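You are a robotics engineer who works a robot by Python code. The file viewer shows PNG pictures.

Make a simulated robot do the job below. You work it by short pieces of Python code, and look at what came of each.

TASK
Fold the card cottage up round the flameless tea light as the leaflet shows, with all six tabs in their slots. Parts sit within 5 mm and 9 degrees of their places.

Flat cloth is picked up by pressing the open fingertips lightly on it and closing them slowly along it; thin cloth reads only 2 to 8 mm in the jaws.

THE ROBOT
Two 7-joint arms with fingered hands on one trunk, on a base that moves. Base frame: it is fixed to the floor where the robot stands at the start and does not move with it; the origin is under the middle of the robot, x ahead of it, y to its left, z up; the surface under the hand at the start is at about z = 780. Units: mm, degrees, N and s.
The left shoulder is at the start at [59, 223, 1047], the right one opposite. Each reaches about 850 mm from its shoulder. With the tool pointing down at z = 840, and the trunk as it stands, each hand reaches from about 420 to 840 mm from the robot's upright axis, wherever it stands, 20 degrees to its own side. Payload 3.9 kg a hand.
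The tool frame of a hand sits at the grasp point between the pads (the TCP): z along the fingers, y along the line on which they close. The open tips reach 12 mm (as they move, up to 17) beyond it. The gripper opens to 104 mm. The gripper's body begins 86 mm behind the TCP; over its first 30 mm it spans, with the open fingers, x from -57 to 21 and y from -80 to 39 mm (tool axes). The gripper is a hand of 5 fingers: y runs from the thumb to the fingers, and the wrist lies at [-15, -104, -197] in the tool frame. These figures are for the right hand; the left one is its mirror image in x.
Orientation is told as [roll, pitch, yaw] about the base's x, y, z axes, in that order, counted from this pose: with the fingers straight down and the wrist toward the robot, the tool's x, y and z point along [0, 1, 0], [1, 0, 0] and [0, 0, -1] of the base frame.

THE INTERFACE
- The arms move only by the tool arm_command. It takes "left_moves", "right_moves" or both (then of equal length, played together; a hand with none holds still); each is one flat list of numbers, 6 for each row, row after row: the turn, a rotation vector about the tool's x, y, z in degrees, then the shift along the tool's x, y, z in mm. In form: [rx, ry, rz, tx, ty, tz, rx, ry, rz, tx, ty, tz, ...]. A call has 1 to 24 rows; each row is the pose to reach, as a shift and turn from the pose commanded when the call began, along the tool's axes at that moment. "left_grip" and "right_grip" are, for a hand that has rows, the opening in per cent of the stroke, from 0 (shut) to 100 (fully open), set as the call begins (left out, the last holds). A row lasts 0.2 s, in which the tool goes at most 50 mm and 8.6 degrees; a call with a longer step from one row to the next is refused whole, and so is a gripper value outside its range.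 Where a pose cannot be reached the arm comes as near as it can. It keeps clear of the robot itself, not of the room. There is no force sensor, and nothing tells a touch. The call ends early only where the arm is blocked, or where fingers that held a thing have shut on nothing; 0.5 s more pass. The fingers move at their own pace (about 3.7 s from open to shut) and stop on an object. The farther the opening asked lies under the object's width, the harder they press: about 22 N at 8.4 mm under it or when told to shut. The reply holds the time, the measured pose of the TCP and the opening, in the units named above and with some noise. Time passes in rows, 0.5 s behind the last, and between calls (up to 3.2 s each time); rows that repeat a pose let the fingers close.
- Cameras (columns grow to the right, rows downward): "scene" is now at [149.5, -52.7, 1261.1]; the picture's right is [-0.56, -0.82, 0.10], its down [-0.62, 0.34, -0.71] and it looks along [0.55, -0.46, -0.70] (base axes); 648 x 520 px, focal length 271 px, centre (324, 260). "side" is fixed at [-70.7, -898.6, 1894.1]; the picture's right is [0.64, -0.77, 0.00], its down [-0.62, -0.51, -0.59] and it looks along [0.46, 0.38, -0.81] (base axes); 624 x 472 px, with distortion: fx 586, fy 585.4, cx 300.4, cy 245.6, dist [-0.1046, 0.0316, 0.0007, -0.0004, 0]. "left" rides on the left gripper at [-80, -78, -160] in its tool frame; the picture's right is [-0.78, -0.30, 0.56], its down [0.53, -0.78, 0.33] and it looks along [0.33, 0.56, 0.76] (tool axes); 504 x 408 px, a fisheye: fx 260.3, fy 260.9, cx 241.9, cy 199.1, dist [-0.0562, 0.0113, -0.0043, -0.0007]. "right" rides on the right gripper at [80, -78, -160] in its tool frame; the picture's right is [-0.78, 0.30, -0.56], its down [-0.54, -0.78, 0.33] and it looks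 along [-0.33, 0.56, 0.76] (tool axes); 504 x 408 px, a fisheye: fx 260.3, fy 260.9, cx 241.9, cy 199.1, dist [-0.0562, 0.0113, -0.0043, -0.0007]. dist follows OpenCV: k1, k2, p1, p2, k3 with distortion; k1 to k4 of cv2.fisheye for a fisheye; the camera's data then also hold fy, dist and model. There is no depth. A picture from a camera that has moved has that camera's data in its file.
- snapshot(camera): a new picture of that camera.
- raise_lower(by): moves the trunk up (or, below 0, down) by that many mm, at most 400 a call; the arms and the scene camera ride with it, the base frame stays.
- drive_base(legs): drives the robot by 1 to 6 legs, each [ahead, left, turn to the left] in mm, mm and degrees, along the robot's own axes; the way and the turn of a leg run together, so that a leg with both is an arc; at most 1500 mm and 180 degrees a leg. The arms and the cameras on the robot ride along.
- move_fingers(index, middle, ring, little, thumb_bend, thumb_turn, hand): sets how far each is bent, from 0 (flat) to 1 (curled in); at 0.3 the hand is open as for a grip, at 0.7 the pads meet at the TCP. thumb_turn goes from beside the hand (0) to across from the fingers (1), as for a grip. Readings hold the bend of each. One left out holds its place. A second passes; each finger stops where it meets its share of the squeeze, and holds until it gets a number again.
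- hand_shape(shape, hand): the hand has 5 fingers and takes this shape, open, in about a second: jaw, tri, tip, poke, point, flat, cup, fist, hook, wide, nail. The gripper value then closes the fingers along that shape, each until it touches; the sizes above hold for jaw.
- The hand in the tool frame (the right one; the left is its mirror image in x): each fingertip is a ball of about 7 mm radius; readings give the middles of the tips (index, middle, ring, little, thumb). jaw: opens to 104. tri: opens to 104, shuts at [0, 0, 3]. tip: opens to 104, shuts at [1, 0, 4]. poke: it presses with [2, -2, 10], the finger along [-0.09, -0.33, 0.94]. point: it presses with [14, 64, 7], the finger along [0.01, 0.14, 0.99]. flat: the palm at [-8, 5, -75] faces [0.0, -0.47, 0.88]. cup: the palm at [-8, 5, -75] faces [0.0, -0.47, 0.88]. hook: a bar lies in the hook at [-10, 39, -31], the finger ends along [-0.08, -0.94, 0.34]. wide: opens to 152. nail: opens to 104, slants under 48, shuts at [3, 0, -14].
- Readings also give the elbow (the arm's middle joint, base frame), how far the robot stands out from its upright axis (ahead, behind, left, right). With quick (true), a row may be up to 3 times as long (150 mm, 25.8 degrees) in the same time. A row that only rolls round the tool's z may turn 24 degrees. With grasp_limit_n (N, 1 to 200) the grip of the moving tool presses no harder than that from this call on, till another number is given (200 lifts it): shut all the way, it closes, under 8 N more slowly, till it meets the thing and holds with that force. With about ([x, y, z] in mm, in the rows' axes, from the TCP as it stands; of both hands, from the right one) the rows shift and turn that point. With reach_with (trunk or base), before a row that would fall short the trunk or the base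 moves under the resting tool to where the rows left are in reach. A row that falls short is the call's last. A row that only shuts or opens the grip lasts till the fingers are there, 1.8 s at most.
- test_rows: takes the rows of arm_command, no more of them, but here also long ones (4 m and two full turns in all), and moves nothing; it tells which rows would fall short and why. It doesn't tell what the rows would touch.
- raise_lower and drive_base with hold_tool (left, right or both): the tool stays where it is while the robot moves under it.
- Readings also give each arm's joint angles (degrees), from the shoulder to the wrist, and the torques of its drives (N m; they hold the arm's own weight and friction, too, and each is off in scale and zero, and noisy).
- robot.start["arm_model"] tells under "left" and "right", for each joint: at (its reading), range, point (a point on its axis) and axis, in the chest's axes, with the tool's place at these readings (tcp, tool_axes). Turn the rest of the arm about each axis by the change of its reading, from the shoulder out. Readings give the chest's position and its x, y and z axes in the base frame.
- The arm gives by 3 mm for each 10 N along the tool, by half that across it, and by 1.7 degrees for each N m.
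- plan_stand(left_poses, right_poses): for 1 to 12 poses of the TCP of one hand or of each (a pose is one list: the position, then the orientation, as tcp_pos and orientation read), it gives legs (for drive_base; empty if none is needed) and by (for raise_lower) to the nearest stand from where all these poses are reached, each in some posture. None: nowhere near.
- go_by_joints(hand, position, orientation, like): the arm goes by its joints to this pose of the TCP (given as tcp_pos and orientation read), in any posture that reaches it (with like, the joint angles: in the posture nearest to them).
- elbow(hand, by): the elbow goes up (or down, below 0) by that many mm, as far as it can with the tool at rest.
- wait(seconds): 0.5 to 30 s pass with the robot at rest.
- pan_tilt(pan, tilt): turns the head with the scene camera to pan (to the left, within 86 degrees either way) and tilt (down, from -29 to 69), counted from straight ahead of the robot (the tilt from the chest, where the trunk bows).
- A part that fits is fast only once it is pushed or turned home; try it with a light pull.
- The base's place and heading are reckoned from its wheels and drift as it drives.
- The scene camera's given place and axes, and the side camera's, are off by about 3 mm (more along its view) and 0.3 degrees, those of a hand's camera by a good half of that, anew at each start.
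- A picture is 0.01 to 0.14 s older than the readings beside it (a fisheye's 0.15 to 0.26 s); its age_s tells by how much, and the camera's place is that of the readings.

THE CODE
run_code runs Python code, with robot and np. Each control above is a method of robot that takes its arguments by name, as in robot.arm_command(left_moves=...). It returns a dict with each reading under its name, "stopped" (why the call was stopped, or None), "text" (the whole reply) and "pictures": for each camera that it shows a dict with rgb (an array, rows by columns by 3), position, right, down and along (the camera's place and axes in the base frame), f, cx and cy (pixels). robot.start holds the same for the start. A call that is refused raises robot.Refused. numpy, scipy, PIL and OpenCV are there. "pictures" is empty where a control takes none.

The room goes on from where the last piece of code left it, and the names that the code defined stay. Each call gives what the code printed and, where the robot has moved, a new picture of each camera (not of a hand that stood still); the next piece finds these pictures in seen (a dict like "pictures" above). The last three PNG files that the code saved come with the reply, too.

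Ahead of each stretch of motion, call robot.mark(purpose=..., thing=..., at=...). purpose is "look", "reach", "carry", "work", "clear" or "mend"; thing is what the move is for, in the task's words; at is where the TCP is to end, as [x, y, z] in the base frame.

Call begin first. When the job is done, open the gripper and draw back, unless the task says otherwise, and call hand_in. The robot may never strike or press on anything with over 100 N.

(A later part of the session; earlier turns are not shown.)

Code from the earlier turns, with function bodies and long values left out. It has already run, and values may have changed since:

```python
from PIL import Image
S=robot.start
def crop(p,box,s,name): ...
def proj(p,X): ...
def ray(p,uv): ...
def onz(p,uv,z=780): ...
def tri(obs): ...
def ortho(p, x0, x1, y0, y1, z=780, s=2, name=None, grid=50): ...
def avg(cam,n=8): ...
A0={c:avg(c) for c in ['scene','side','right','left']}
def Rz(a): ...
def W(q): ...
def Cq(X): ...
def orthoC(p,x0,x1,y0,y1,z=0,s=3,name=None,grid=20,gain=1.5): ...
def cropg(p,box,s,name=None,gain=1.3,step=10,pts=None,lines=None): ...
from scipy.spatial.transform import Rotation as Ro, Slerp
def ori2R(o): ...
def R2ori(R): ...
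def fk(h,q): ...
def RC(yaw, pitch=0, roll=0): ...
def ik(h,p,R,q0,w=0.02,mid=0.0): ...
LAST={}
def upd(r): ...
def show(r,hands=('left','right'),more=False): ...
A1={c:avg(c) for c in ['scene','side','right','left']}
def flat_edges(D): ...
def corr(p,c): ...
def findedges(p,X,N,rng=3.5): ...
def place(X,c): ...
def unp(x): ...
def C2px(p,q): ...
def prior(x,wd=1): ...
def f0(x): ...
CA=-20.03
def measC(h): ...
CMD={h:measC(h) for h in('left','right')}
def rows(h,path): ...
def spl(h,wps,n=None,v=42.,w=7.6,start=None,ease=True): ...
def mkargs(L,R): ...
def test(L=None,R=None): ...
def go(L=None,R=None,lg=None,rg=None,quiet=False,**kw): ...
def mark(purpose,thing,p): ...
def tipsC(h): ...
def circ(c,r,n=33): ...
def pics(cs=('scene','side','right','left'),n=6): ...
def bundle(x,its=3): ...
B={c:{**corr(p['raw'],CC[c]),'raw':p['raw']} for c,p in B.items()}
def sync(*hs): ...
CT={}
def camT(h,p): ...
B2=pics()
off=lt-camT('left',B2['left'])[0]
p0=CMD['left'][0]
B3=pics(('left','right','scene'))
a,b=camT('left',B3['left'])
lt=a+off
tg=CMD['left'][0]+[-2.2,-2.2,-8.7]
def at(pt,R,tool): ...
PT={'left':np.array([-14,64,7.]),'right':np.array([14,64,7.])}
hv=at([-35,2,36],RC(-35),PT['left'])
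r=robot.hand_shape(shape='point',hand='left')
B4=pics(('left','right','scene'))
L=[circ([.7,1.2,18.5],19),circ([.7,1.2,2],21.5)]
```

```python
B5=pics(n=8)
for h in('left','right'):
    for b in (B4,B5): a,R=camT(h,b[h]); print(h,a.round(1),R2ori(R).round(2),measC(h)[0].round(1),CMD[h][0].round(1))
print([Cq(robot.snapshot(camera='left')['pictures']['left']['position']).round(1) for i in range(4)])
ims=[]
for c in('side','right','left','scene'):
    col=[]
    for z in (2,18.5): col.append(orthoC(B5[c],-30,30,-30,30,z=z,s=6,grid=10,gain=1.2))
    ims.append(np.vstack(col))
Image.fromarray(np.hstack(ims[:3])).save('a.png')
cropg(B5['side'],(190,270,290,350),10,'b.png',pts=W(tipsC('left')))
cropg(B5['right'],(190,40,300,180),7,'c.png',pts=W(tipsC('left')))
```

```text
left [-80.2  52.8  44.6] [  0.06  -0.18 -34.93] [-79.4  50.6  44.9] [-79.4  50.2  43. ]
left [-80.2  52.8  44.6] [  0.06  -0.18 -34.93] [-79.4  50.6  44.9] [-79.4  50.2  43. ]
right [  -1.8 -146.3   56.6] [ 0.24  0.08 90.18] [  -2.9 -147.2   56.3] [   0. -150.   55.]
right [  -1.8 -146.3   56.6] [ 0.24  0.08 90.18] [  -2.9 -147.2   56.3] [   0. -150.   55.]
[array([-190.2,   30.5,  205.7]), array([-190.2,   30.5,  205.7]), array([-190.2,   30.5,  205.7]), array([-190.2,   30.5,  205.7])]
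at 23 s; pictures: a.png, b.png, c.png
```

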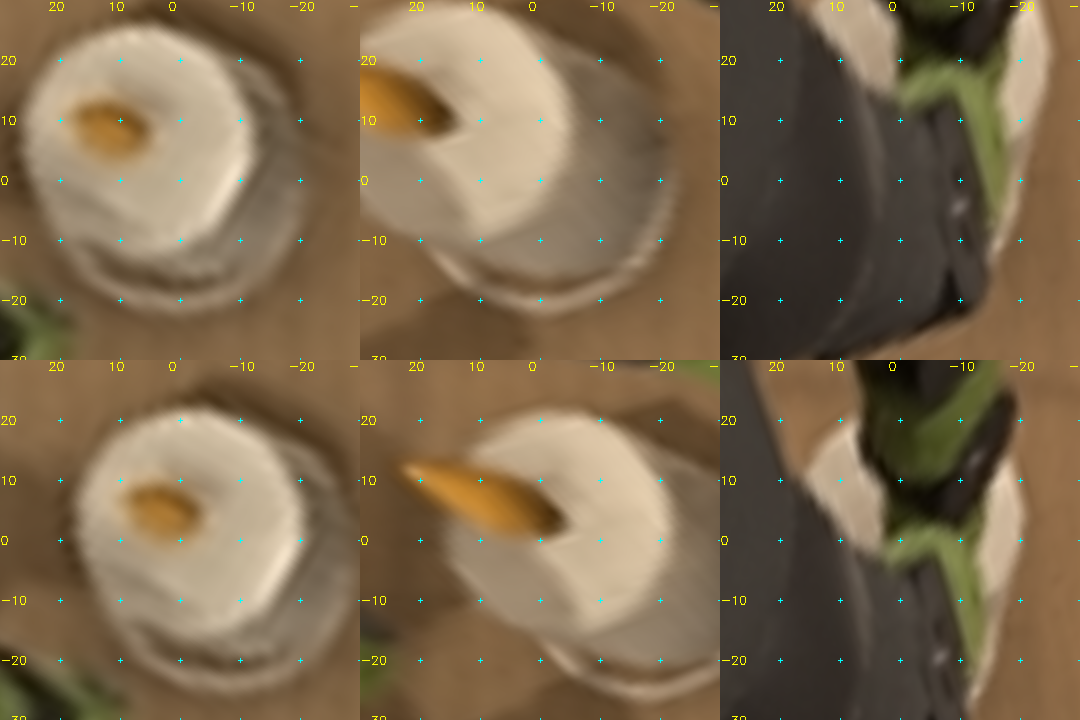

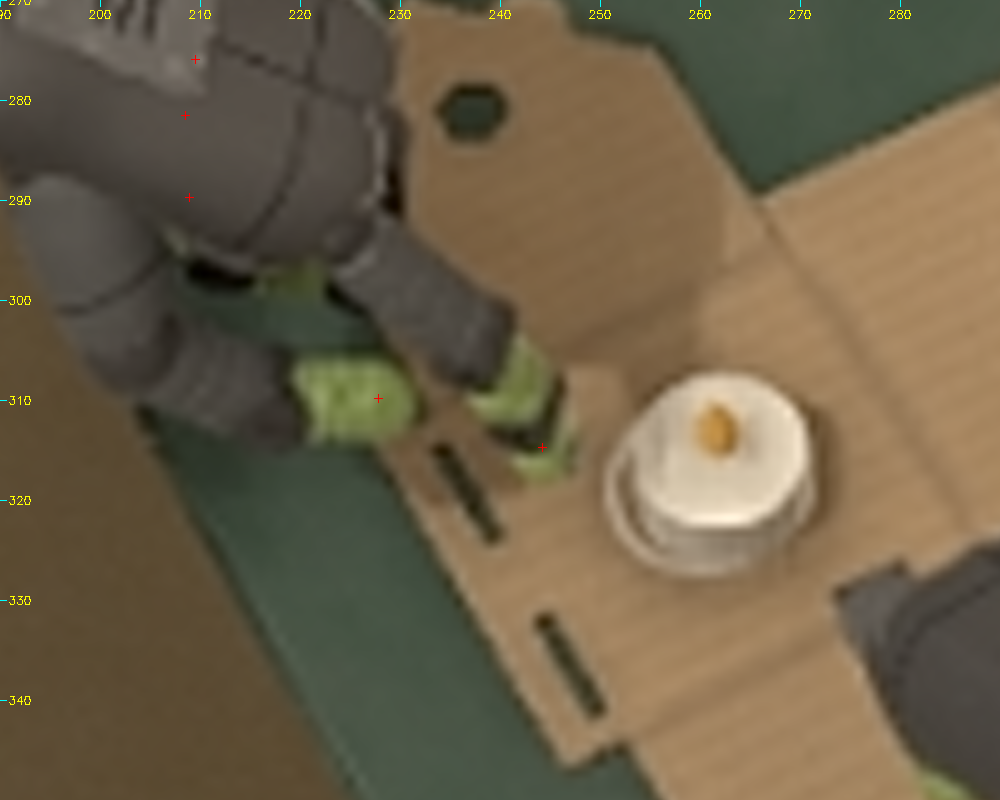

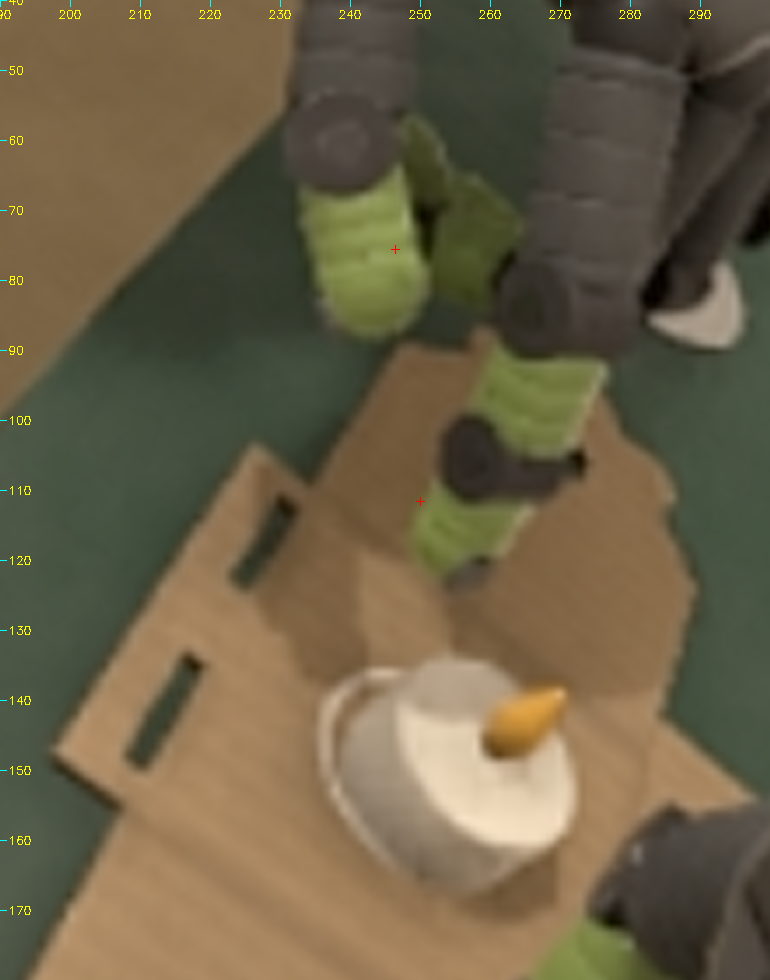

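```python
r=robot.wait(seconds=0.5); show(r); print(tipsC('left').round(1))
B5=pics(n=8)
for h in('left','right'):
    a,R=camT(h,B5[h]); print(h,a.round(1),R2ori(R).round(2),measC(h)[0].round(1),CMD[h][0].round(1))
cropg(B5['side'],(190,270,290,350),8,'b.png',pts=W(tipsC('left')))
cropg(B5['right'],(190,40,300,180),6,'c.png',pts=W(tipsC('left')))
```

```text
t 23.3 stopped None
left C [-79.4  50.5  44.9] [  0.   -0.3 -35. ] open 95.9 point [0.29, 1.0, 1.0, 1.0, 0.99, 0.87] 
  q [79.5, 34.8, -74.8, 133.9, 44.4, -91.1, 68.7] elbow [-84. 412. 173.] 
  tips [[-14.1, 63.1, 0.0], [9.4, -7.3, -56.7], [25.0, -10.0, -63.7], [37.0, -9.8, -67.2], [-18.2, 31.0, -27.2]] 
  tq [12.15, 0.89, 6.53, 2.58, -0.61, 0.45, 0.06]
right C [  -2.8 -147.3   56.2] [ 0.1  0.  90.1] open 43.5 nail [0.62, 0.93, 0.95, 0.96, 0.41, 1.0] 
  q [-61.2, 145.0, 56.8, 81.8, 148.1, -59.5, -80.5] elbow [-258. -362.  347.] 
  tips [[0.6, 27.9, -13.6], [-8.4, -2.5, -47.4], [-25.0, -7.2, -54.8], [-36.3, -7.8, -61.9], [0.8, -27.8, -13.6]] 
  tq [16.31, 0.55, 5.89, -1.58, 0.55, 0.06, -0.04]
[[-35.8   2.7  45.2]
 [-80.2  62.5 101.6]
 [-73.5  76.9 108.5]
 [-66.5  86.6 112. ]
 [-64.5  17.9  72.3]]
left [-80.1  52.7  44.6] [  0.06  -0.17 -34.96] [-79.4  50.5  44.9] [-79.4  50.2  43. ]
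right [  -1.8 -146.3   56.5] [ 0.25  0.08 90.18] [  -2.8 -147.3   56.2] [   0. -150.   55.]
at 23 s; pictures: scene, left, side, b.png, c.png
```

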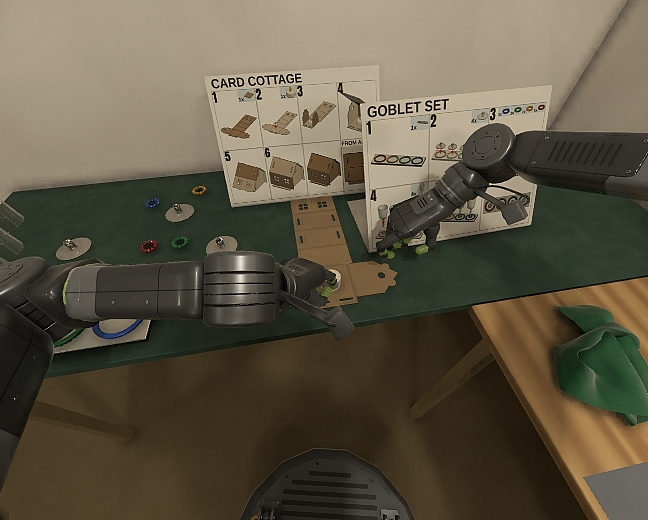

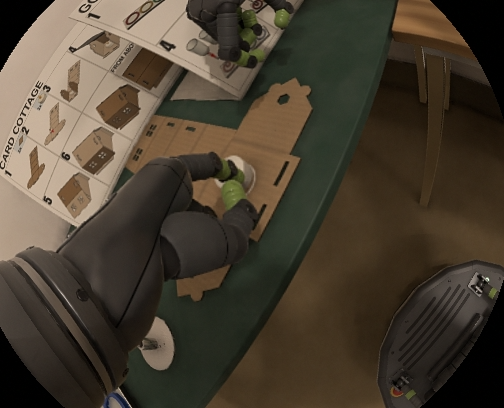

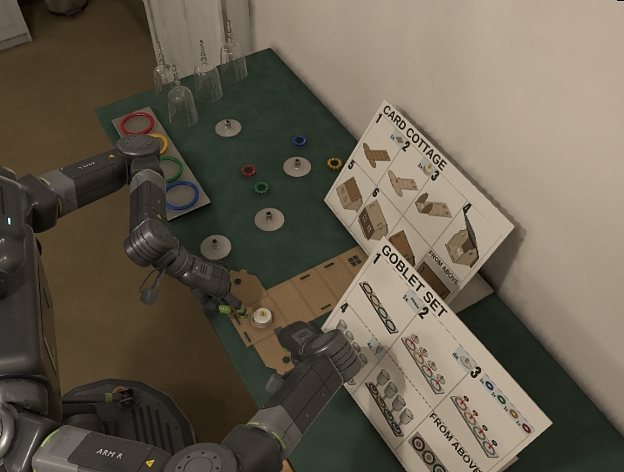

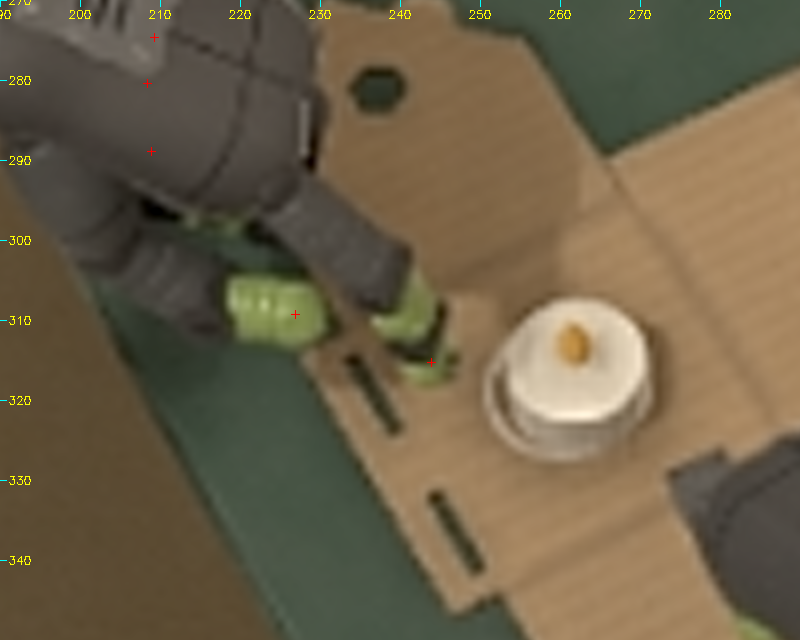

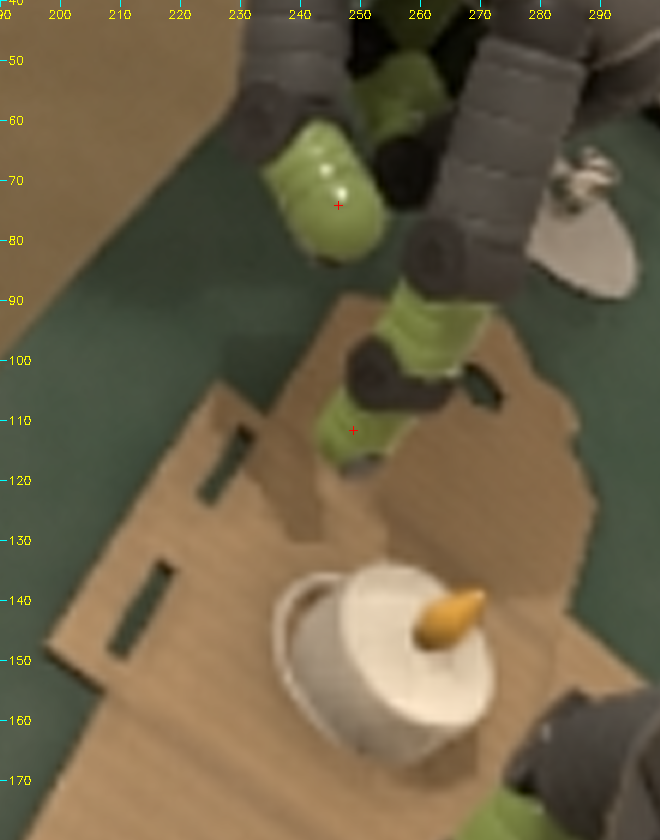

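```python
PC={'left':np.array([-14,63.3,0.]),'right':np.array([14,63.3,0.])}
Rn=RC(-32,18); e=np.array([0,-.5,-2.])
wp=[at(np.array(p)+e,R,PC['left']) for p,R in [((10,-8,49),RC(-33,13)),((34,-19,36),Rn),((35,-19.5,15),Rn)]]
Lp=spl('left',wp,n=7)+[at(np.array(p)+e,Rn,PC['left']) for p in [(29,-16.2,12.5),(25,-14,12.5),(22.8,-12.7,12.5)]]
test(Lp)
mark('mend','flameless tea light',Lp[-1][0])
r=go(Lp); print(tipsC('left').round(1))
B5=pics(('side','right','left'),n=6)
def lightpics(B5):
    ims=[]
    for c in('side','right','left'):
        ims.append(np.vstack([orthoC(B5[c],-30,30,-30,30,z=z,s=6,grid=10,gain=1.2) for z in (2,18.5)]))
    Image.fromarray(np.hstack(ims[:3])).save('a.png')
lightpics(B5)
```

```text
every row is in reach
left fingertips at the last pose, as now bent (base frame): [[374.0, -459.0, 792.0], [362.0, -406.0, 868.0], [373.0, -396.0, 875.0], [384.0, -389.0, 878.0], [357.0, -444.0, 828.0]]
left err [ 0.7 -1.   2. ] [ 0.2 -0.  -0.2]
t 25.6 stopped None
left C [-20.2  29.6  32.1] [  0.2  18.1 -32.2] open 95.9 point [0.29, 1.0, 1.0, 1.0, 0.99, 0.87] 
  q [83.8, 25.8, -73.3, 106.3, 62.4, -92.5, 55.5] elbow [-67. 359. 190.] 
  tips [[-14.1, 63.1, 0.0], [9.4, -7.3, -56.7], [25.0, -10.0, -63.7], [37.0, -9.8, -67.2], [-18.2, 31.0, -27.2]] 
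  tq [14.8, 0.05, 6.8, 3.32, -0.36, 0.41, 0.04]
[[ 23.1 -14.3  12.4]
 [ -6.2  31.7  88.3]
 [  1.8  45.1  95.8]
 [  9.2  54.5  99.1]
 [  2.2  -6.1  48.3]]
at 26 s; pictures: scene, left, side, a.png
```

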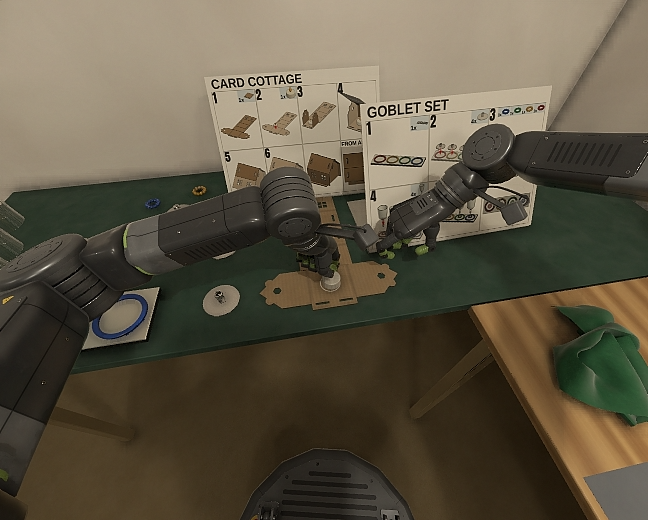

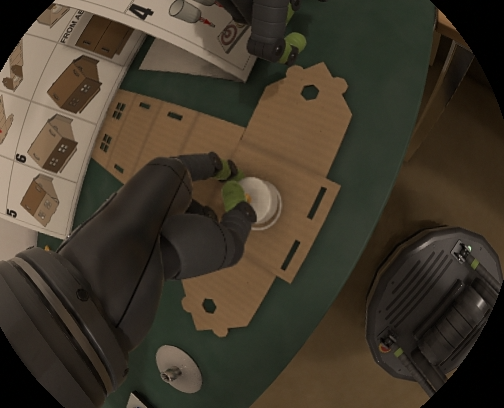

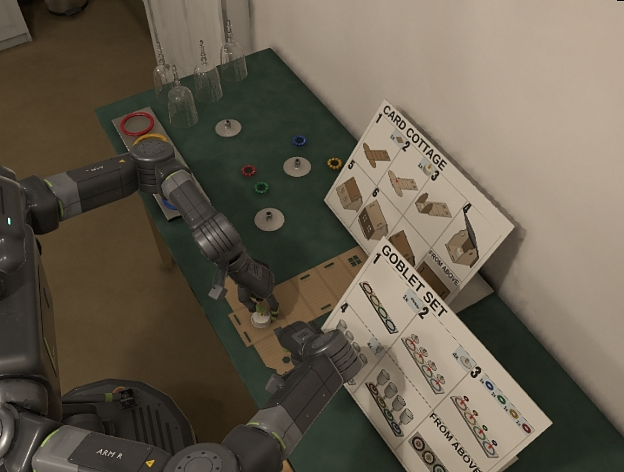

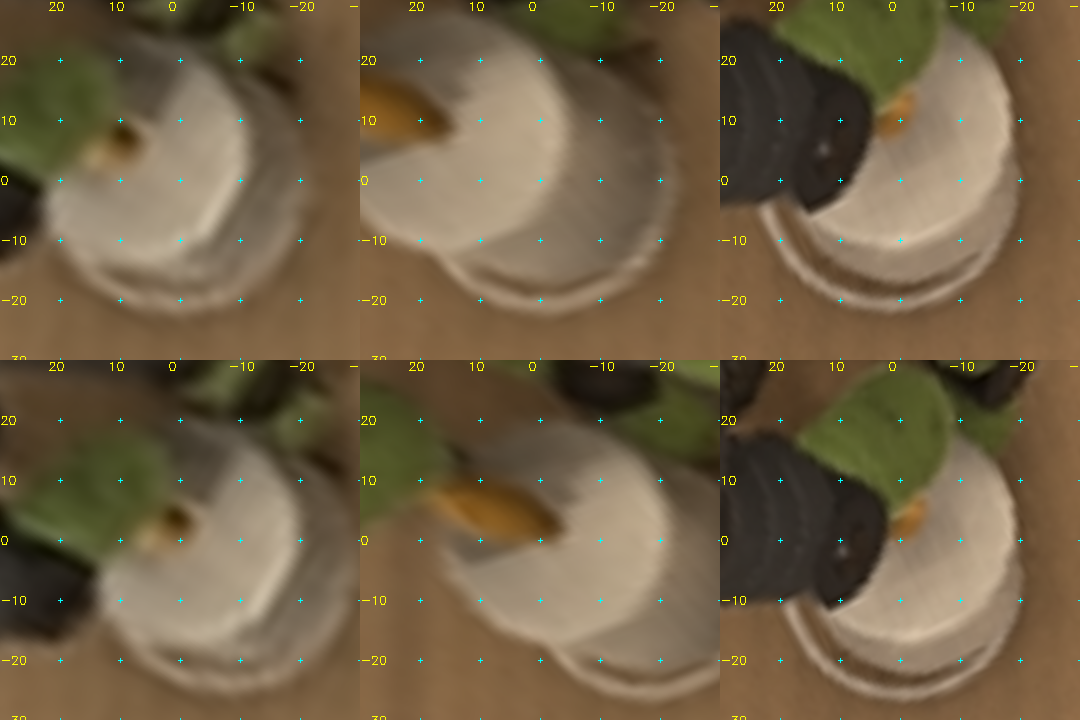

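```python
cropg(A0['right'],(190,290,240,340),18,'a.png',gain=2,step=5)
cropg(A1['right'],(190,290,240,340),18,'b.png',gain=1.6,step=5)
cropg(B4['left'],(200,0,305,70),11,'c.png',gain=2.2,step=5)
pR,RR=camT('right',B3['right'])
def toolR(X): return (Cq(X)-pR)@RR
X,e=tri([(B3['right'],(219.5,308.3)),(B3['left'],(358.6,8))]); print('IP cap',toolR(X).round(1),e)
X,e=tri([(B3['right'],(232.7,281.5)),(B3['left'],(347.3,25))]); print('ball',toolR(X).round(1),e)
X,e=tri([(B3['right'],(255.5,210.3)),(B3['left'],(316.5,77))]); print('index ball',toolR(X).round(1),e)
```

```text
IP cap [  6.1 -51.1 -18.9] [array([0.1, 0. ]), array([0.1, 0.1])]
ball [  1.3 -30.1 -14.4] [array([-0.1, -0. ]), array([-0.1, -0. ])]
index ball [  0.6  29.  -12. ] [array([0.4, 0. ]), array([0.5, 0.2])]
at 26 s; pictures: a.png, b.png, c.png
```

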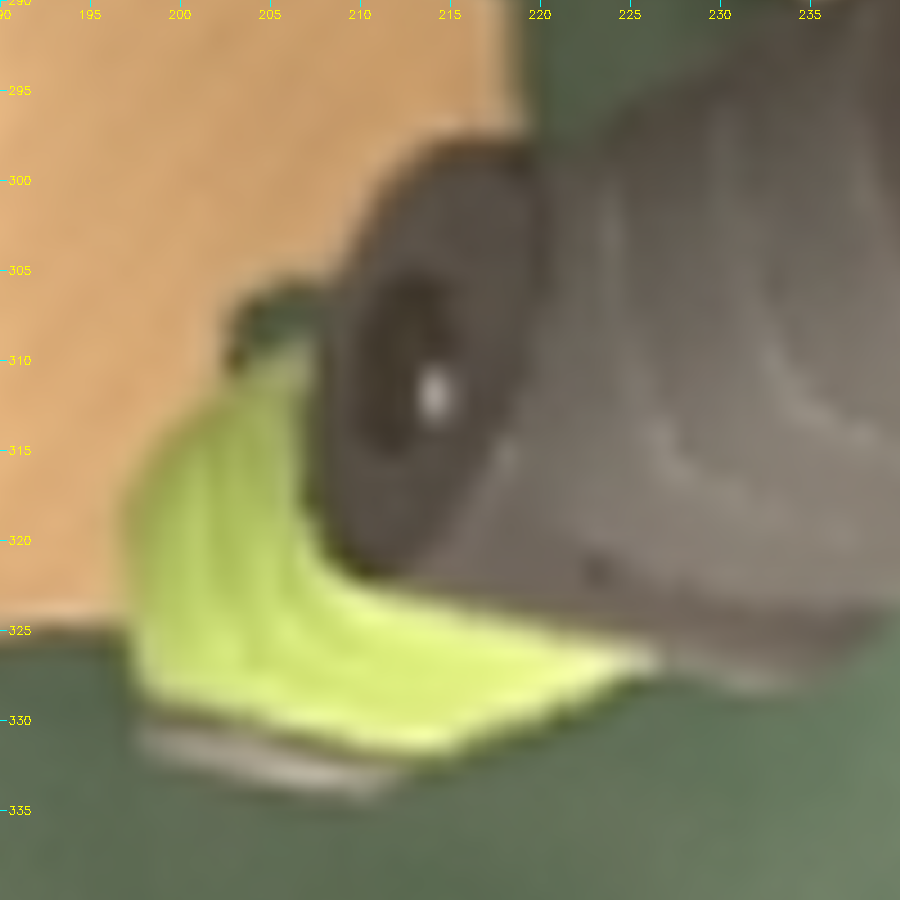

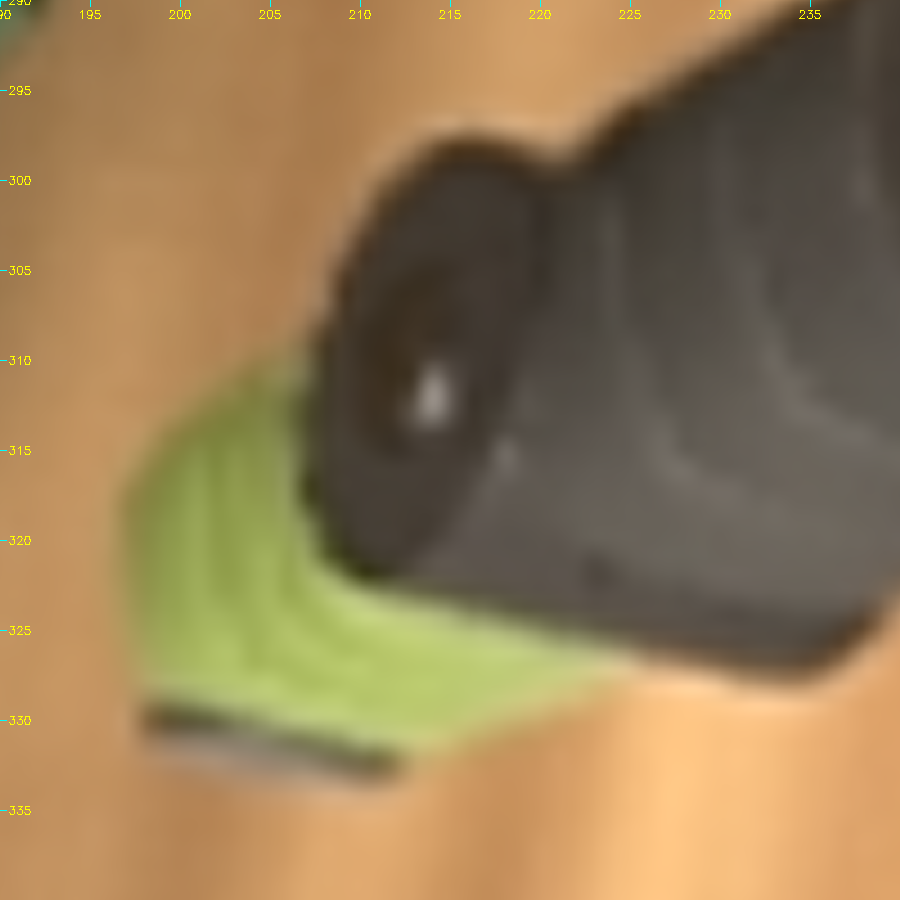

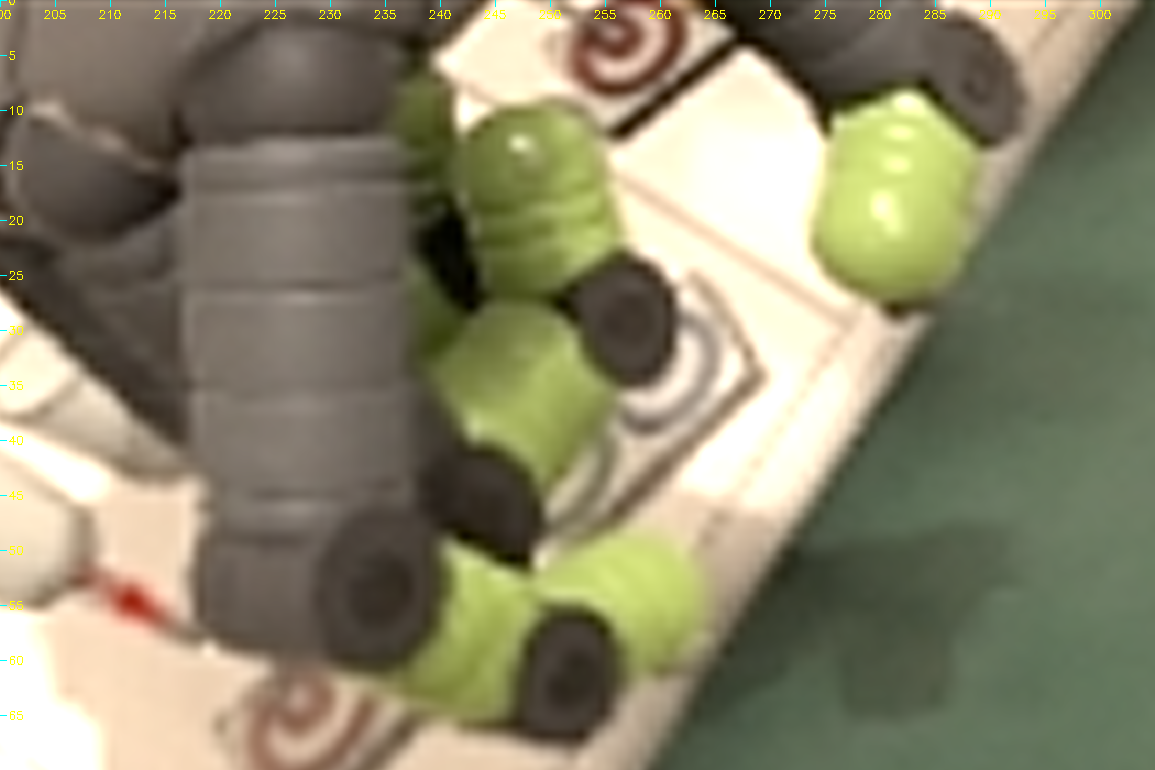

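```python
for nm,a,b in [('DIP',(262,187),(309,88.5)),('PIP',(281,162),(288.3,79.5)),('midDIP',(264.5,235.5),(317,35.5))]:
    X,e=tri([(B3['right'],a),(B3['left'],b)]); print(nm,toolR(X).round(1),e)
def TW(q): return W(pR+np.asarray(q,float)@RR.T)
def cyl(c,ax,r):
    ax=np.array(ax,float); ax/=np.linalg.norm(ax); u=np.cross(ax,[0,1,0]); u/=np.linalg.norm(u); v=np.cross(ax,u); a=np.linspace(0,2*np.pi,25)[:,None]
    return TW(np.array(c)+r*(np.cos(a)*u+np.sin(a)*v))
c0=np.array([6.1,-51.1,-18.9]); ax=np.array([1,0,0.])
L=[cyl(c0,ax,7.5),cyl(c0-17*ax,ax,7.5),TW([[6,-23,-4],[-4,-23,-4]])]
a=cropg(B3['right'],(200,255,280,335),9,gain=2,lines=L); b=cropg(B3['left'],(325,0,375,50),14.4,gain=2,lines=L)
Image.fromarray(np.hstack([a,b])).save('a.png')
b=cropg(B3['left'],(325,0,375,50),14.4,gain=2); c=cropg(B4['left'],(265,0,300,35),720/35+.001,gain=2)
Image.fromarray(np.hstack([b,c])).save('b.png')
```

```text
DIP [  6.1  44.9 -19.4] [array([-0.2, -0. ]), array([-0.2, -0.1])]
PIP [  9.2  56.4 -41. ] [array([-0.4, -0. ]), array([-0.5, -0.2])]
midDIP [ -3.2   4.2 -28.8] [array([0.8, 0.1]), array([0.8, 0.3])]
at 26 s; pictures: a.png, b.png
```

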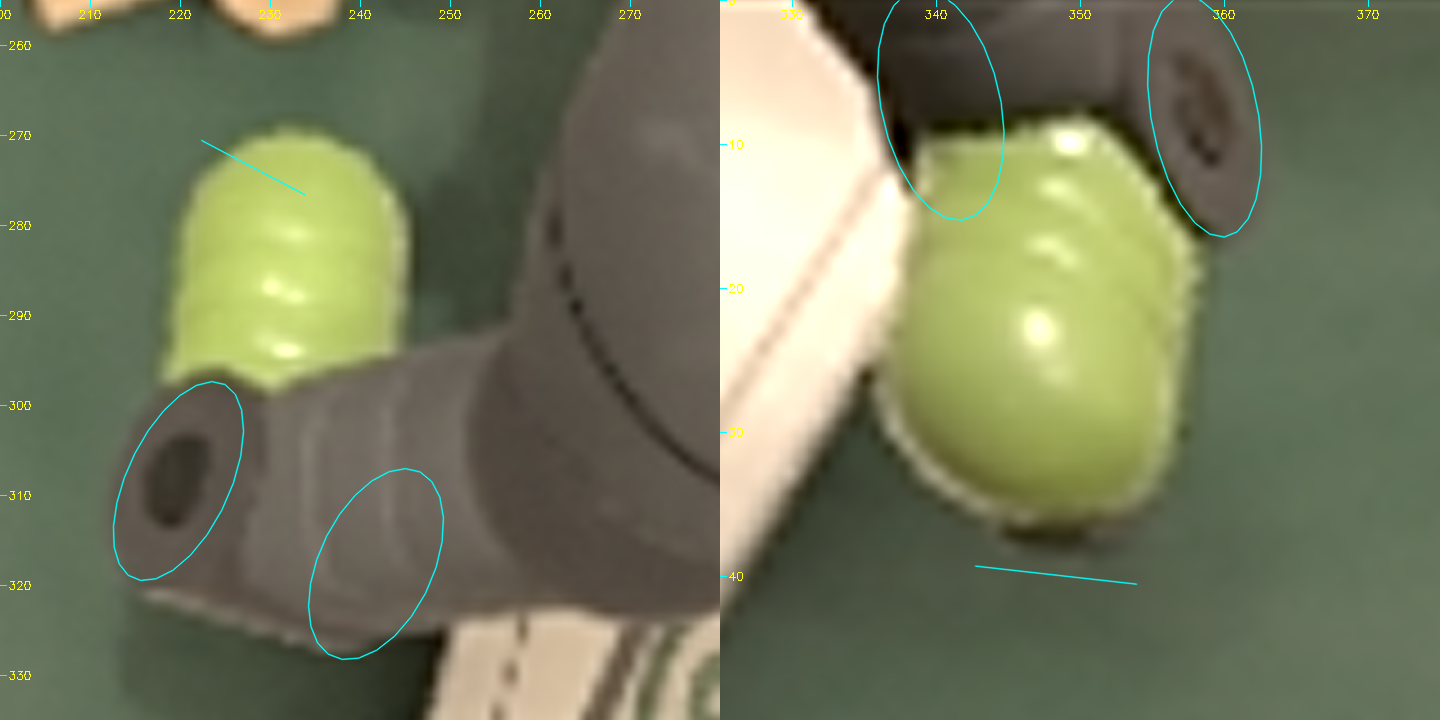

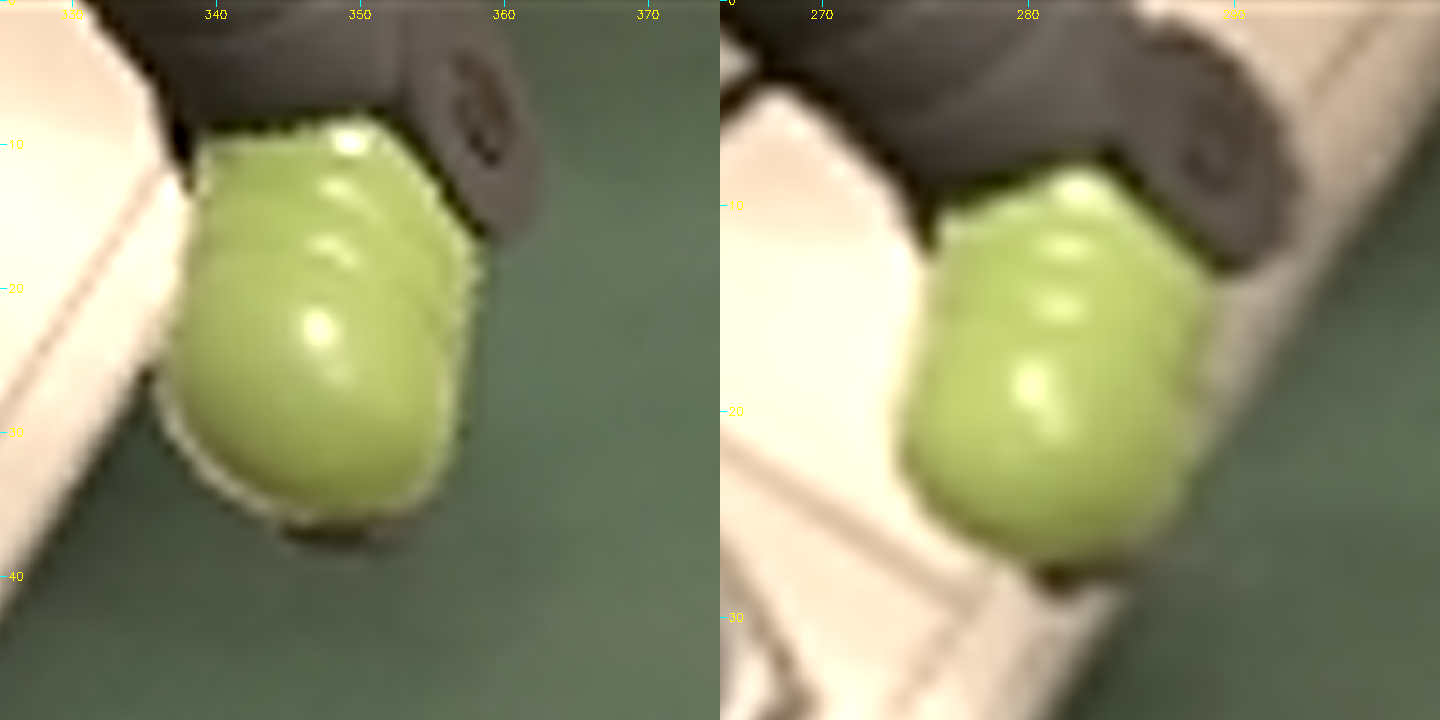

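```python
Rh=RC(-35)
Lp=[at(np.array(p)+e_,Rn,PC['left']) for p in [(21.2,-11.5,12.5),(20.8,-11.2,12.5),(26,-14,20)] for e_ in [np.array([0,-.5,-2.])]]
Lp+=spl('left',[at(p,R,PC['left']) for p,R in [((22,-12,42),RC(-33,16)),((-8,-3,48),RC(-34,8)),((-34,1,36),RC(-35,2)),((-36,1,14),Rh)]],start=Lp[-1],n=6)
Lp+=[at((-36,1,z),Rh,PC['left']) for z in (8,5.5)]
mark('reach','card cottage floor',Lp[-1][0])
r=go(Lp); print(tipsC('left').round(1))
TH={'right':np.array([.8,-27.8,-13.6]),'left':np.array([-.8,-27.8,-13.6])}
Rg=RC(90); tg=at((3,-164,16),Rg,TH['right'])
mark('reach','right gable',tg[0])
r=robot.move_fingers(index=0.92,hand='right'); upd(r)
r=go(R=spl('right',[tg],n=5)); print(tipsC('right').round(1))
B5=pics(n=6); lightpics(B5)
for h in('left','right'):
    a,R=camT(h,B5[h]); print(h,a.round(1),R2ori(R).round(2),measC(h)[0].round(1),CMD[h][0].round(1))
cropg(B5['right'],(170,130,330,340),5,'b.png',pts=W(tipsC('right')))
u=proj(B5['left'],W([0,-150,5])).astype(int); cropg(B5['left'],(u[0]-50,u[1]-45,u[0]+50,u[1]+45),10,'c.png',gain=1.8,pts=W(tipsC('right')))
```

```text
left err [ 0.  -0.9  3.2] [ 0.  -0.3  0. ]
t 28.4 stopped None
left C [-79.8  47.9   8.7] [  0.2  -0.2 -35. ] open 95.9 point [0.29, 1.0, 1.0, 1.0, 0.99, 0.87] 
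  q [75.8, 35.0, -79.2, 132.3, 37.9, -87.5, 69.0] elbow [-93. 412. 158.] 
  tips [[-14.1, 63.1, 0.0], [9.4, -7.3, -56.7], [25.0, -10.0, -63.7], [37.0, -9.8, -67.2], [-18.2, 31.0, -27.2]] 
  tq [11.11, 1.86, 5.87, 3.41, -0.68, 0.42, 0.09]
[[-36.2   0.1   8.9]
 [-80.7  59.7  65.4]
 [-74.   74.   72.5]
 [-67.   83.7  76. ]
 [-65.   15.2  35.9]]
right err [-3.6 -1.2 12.5] [ 0.  -0.2  0.1]
t 31.0 stopped None
right C [   0.2 -137.4   14.9] [-0.2  0.  90.1] open 17.4 fingers [0.92, 0.93, 0.95, 0.96, 0.41, 1.0] 
  q [-66.1, 146.8, 56.7, 81.0, 146.8, -55.1, -82.0] elbow [-245. -358.  326.] 
  tips [[5.2, -14.6, -43.7], [-8.4, -2.5, -47.4], [-25.0, -7.2, -54.8], [-36.3, -7.8, -61.9], [0.8, -27.8, -13.6]] 
  tq [16.91, -0.18, 5.87, -0.86, 0.46, 0.11, -0.06]
[[  -5.2 -152.    58.6]
 [   8.4 -139.8   62.3]
 [  25.  -144.5   69.8]
 [  36.3 -145.1   76.9]
 [  -0.6 -165.2   28.5]]
left [-78.2  49.9   7.6] [  0.28  -0.34 -34.99] [-80.2  47.9   9.1] [-79.8  48.8   5.5]
right [   1.6 -136.1   16. ] [-0.04  0.22 90.01] [   0.2 -137.4   14.9] [   3.8 -136.2    2.4]
at 31 s; pictures: scene, right, left, side, a.png, b.png, c.png
```

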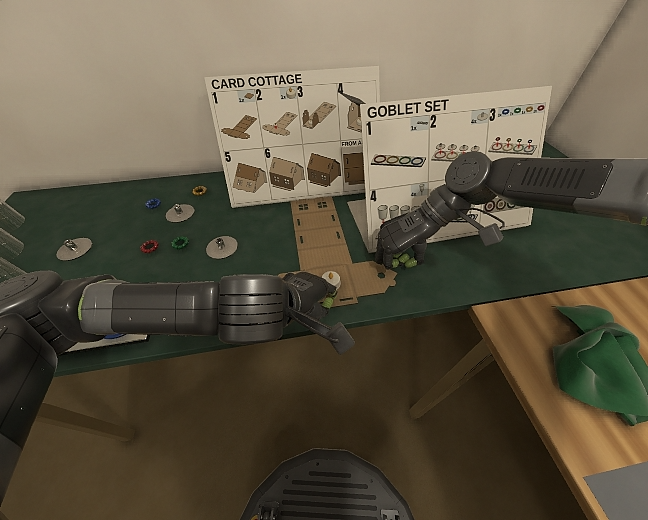

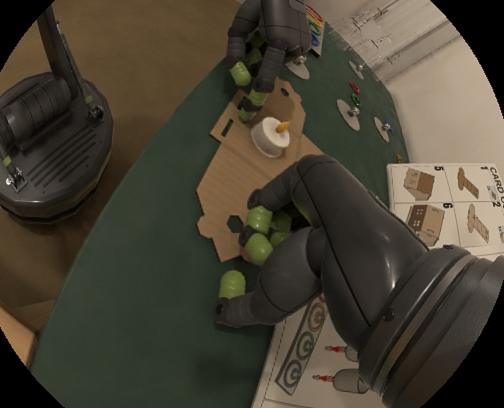

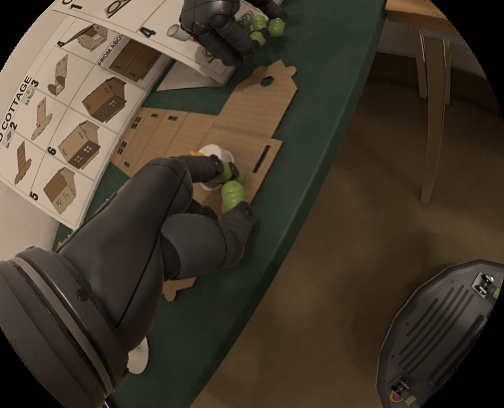

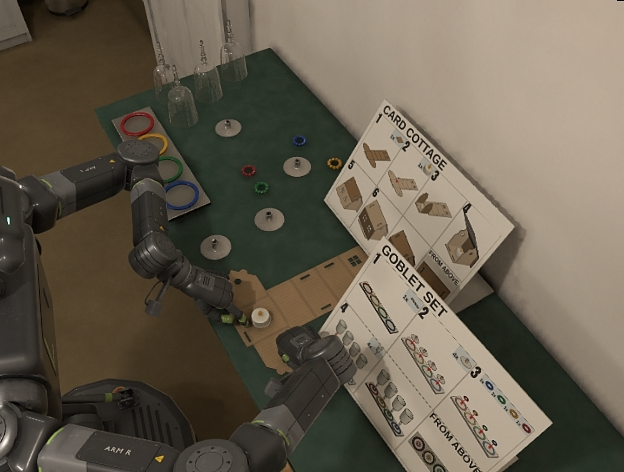

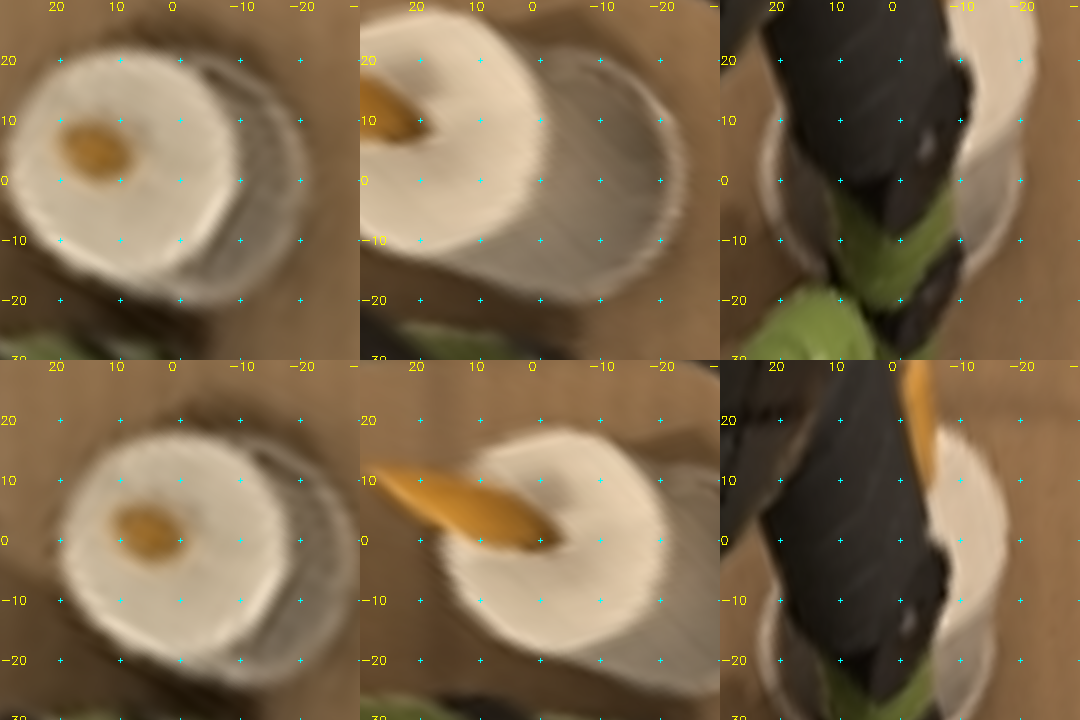

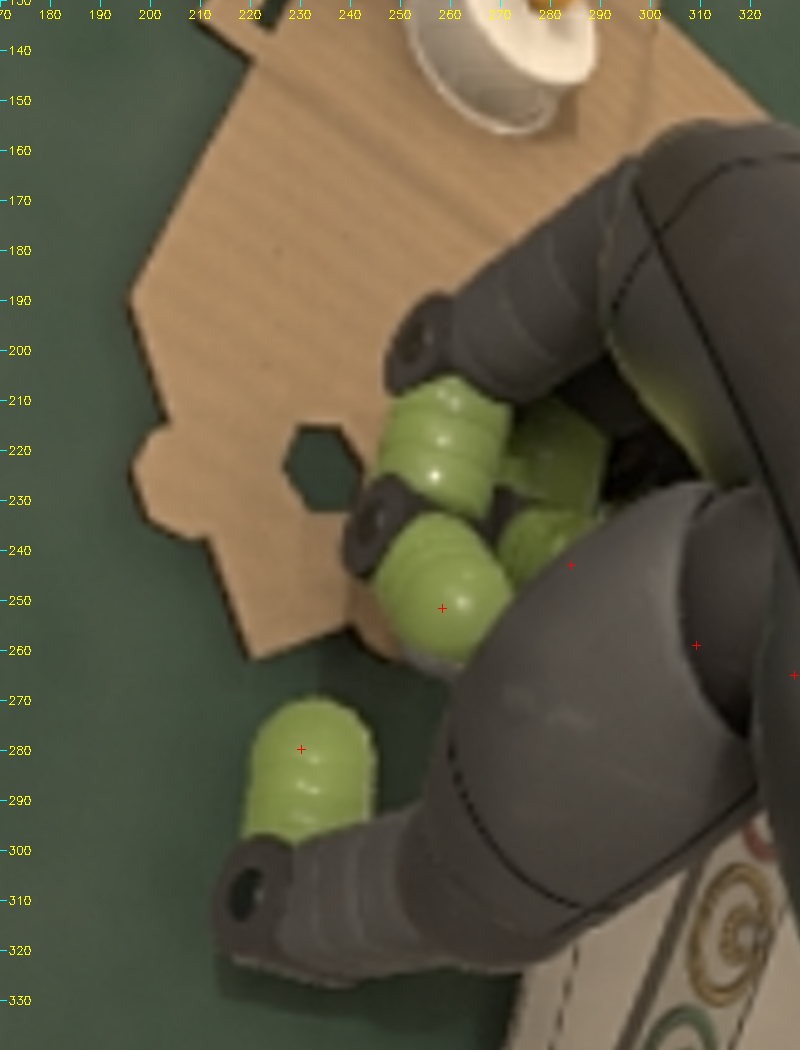

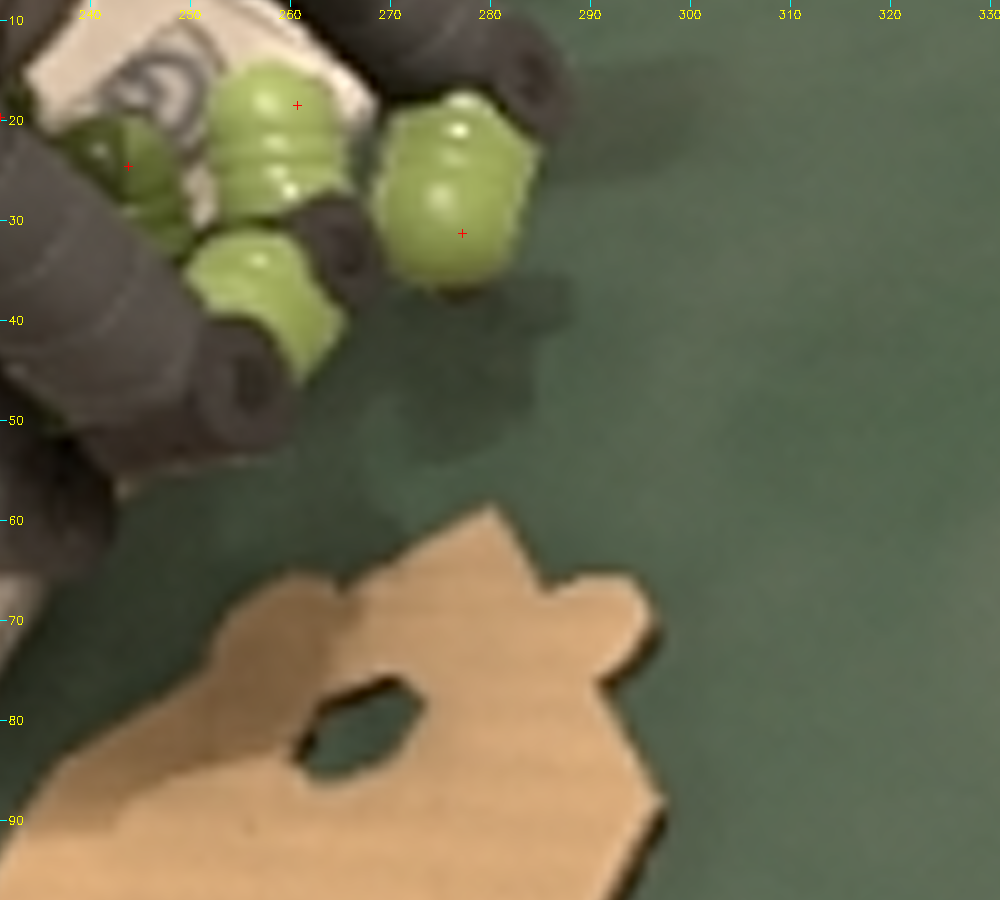

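```python
print(r['text'][:400])
print(robot.test_rows(right_moves=[0,0,0,0,0,0],left_moves=[0,0,0,0,0,0])['text']); print(W(tipsC('right')).round(1)); print(W(tipsC('left')).round(1))
print(robot.test_rows(right_moves=[0,0,0,0,0,24])['text'])
def chest(): return Cq(LAST['chest position']),Rz(-CA)@np.array(LAST['chest axes']).T
def ikC(h,pose,q0=None,mid=0.5):
    c,Rc=chest(); q0=np.array(LAST[h+'_joint angles'] if q0 is None else q0)
    d=c+Rc@fk(h,LAST[h+'_joint angles'])[0]-measC(h)[0]
    q,e=ik(h,Rc.T@(pose[0]+d-c),Rc.T@pose[1],q0,0.01,mid); return q,e,c+fk(h,q)[2]@Rc.T
for yw in(90,75,60,45):
    for p in [(0,-160,6),(0,-54,92)]:
        q,e,pts=ikC('right',at(p,RC(yw),TH['right'])); print(yw,p,q.round(),round(e,1),pts[3].round())
for yw in (35,50):
    q,e,pts=ikC('right',at((-36,0,7),RC(yw),PC['right'])); print(q.round(),round(e,1),pts[3].round())
```

```text
time: 31.0
left_tcp_pos: [297.4, -366.1, 789.1]
left_orientation: [0.0, -0.3, -55.0]
left_opening: 0.2
left_shape: point
left_bend: [0.29, 1.0, 1.0, 1.0, 0.99, 0.87]
left_fingertips: [[-14.0, 61.4, 0.0], [9.4, -7.3, -56.7], [25.0, -10.0, -63.7], [37.0, -9.8, -67.2], [-18.2, 31.0, -27.2]]
left_joint angles: [75.8, 35.0, -79.2, 132.4, 37.7, -87.5, 69.1]
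left_joint torques: [10.92, 1.65, 5.33, 2.44, 
every row is in reach
left fingertips at the last pose, as now bent (base frame): [[323.0, -425.0, 787.0], [303.0, -354.0, 844.0], [312.0, -344.0, 850.0], [323.0, -336.0, 854.0], [302.0, -402.0, 814.0]]
right fingertips at the last pose, as now bent (base frame): [[299.0, -580.0, 839.0], [316.0, -573.0, 843.0], [330.0, -582.0, 852.0], [340.0, -587.0, 859.0], [298.0, -594.0, 810.0]]
[[ 299.4 -579.6  838.6]
 [ 316.3 -572.9  842.3]
 [ 330.3 -582.9  849.8]
 [ 340.7 -587.3  856.9]
 [ 299.1 -593.6  808.5]]
[[ 321.1 -424.4  789.4]
 [ 300.7 -354.5  845.8]
 [ 312.  -343.3  852.7]
 [ 321.9 -336.6  856.2]
 [ 300.2 -401.8  816.5]]
right hand would fall short: row 1 (row 1: joint 1, 2 at its end (1 is at the shoulder); short by 19.0 mm and 0.0 degrees; another posture of the arm reaches the last pose; with reach_with the robot looks for a place from which the rows are in reach)
right fingertips at the last pose, as now bent (base frame): [[299.0, -580.0, 815.0], [316.0, -573.0, 819.0], [330.0, -582.0, 828.0], [340.0, -587.0, 835.0], [298.0, -594.0, 786.0]]
90 (0, -160, 6) [-66. 147.  53.  83. 149. -51. -84.] 9.3 [-242. -354.  326.]
90 (0, -54, 92) [-66. 147.  72.  94. 132. -52. -58.] 34.6 [-241. -351.  332.]
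75 (0, -160, 6) [-66. 146.  53.  86. 144. -41. -69.] 0.0 [-247. -359.  325.]
75 (0, -54, 92) [-66. 147.  72.  96. 123. -45. -38.] 21.8 [-241. -351.  332.]
60 (0, -160, 6) [-63. 145.  49.  91. 137. -30. -50.] 0.0 [-255. -364.  338.]
60 (0, -54, 92) [-66. 147.  73.  99. 109. -41. -14.] 12.4 [-241. -351.  332.]
45 (0, -160, 6) [-57. 147.  41.  97. 127. -18. -24.] 0.0 [-254. -353.  365.]
45 (0, -54, 92) [-66. 147.  73. 102.  92. -42.  13.] 7.7 [-241. -351.  332.]
[-66. 141.  61. 125.  54. -41.  57.] 0.0 [-263. -375.  324.]
[-66. 140.  61. 118.  77. -32.  22.] 0.0 [-270. -381.  323.]
at 31 s; pictures: scene, side
```

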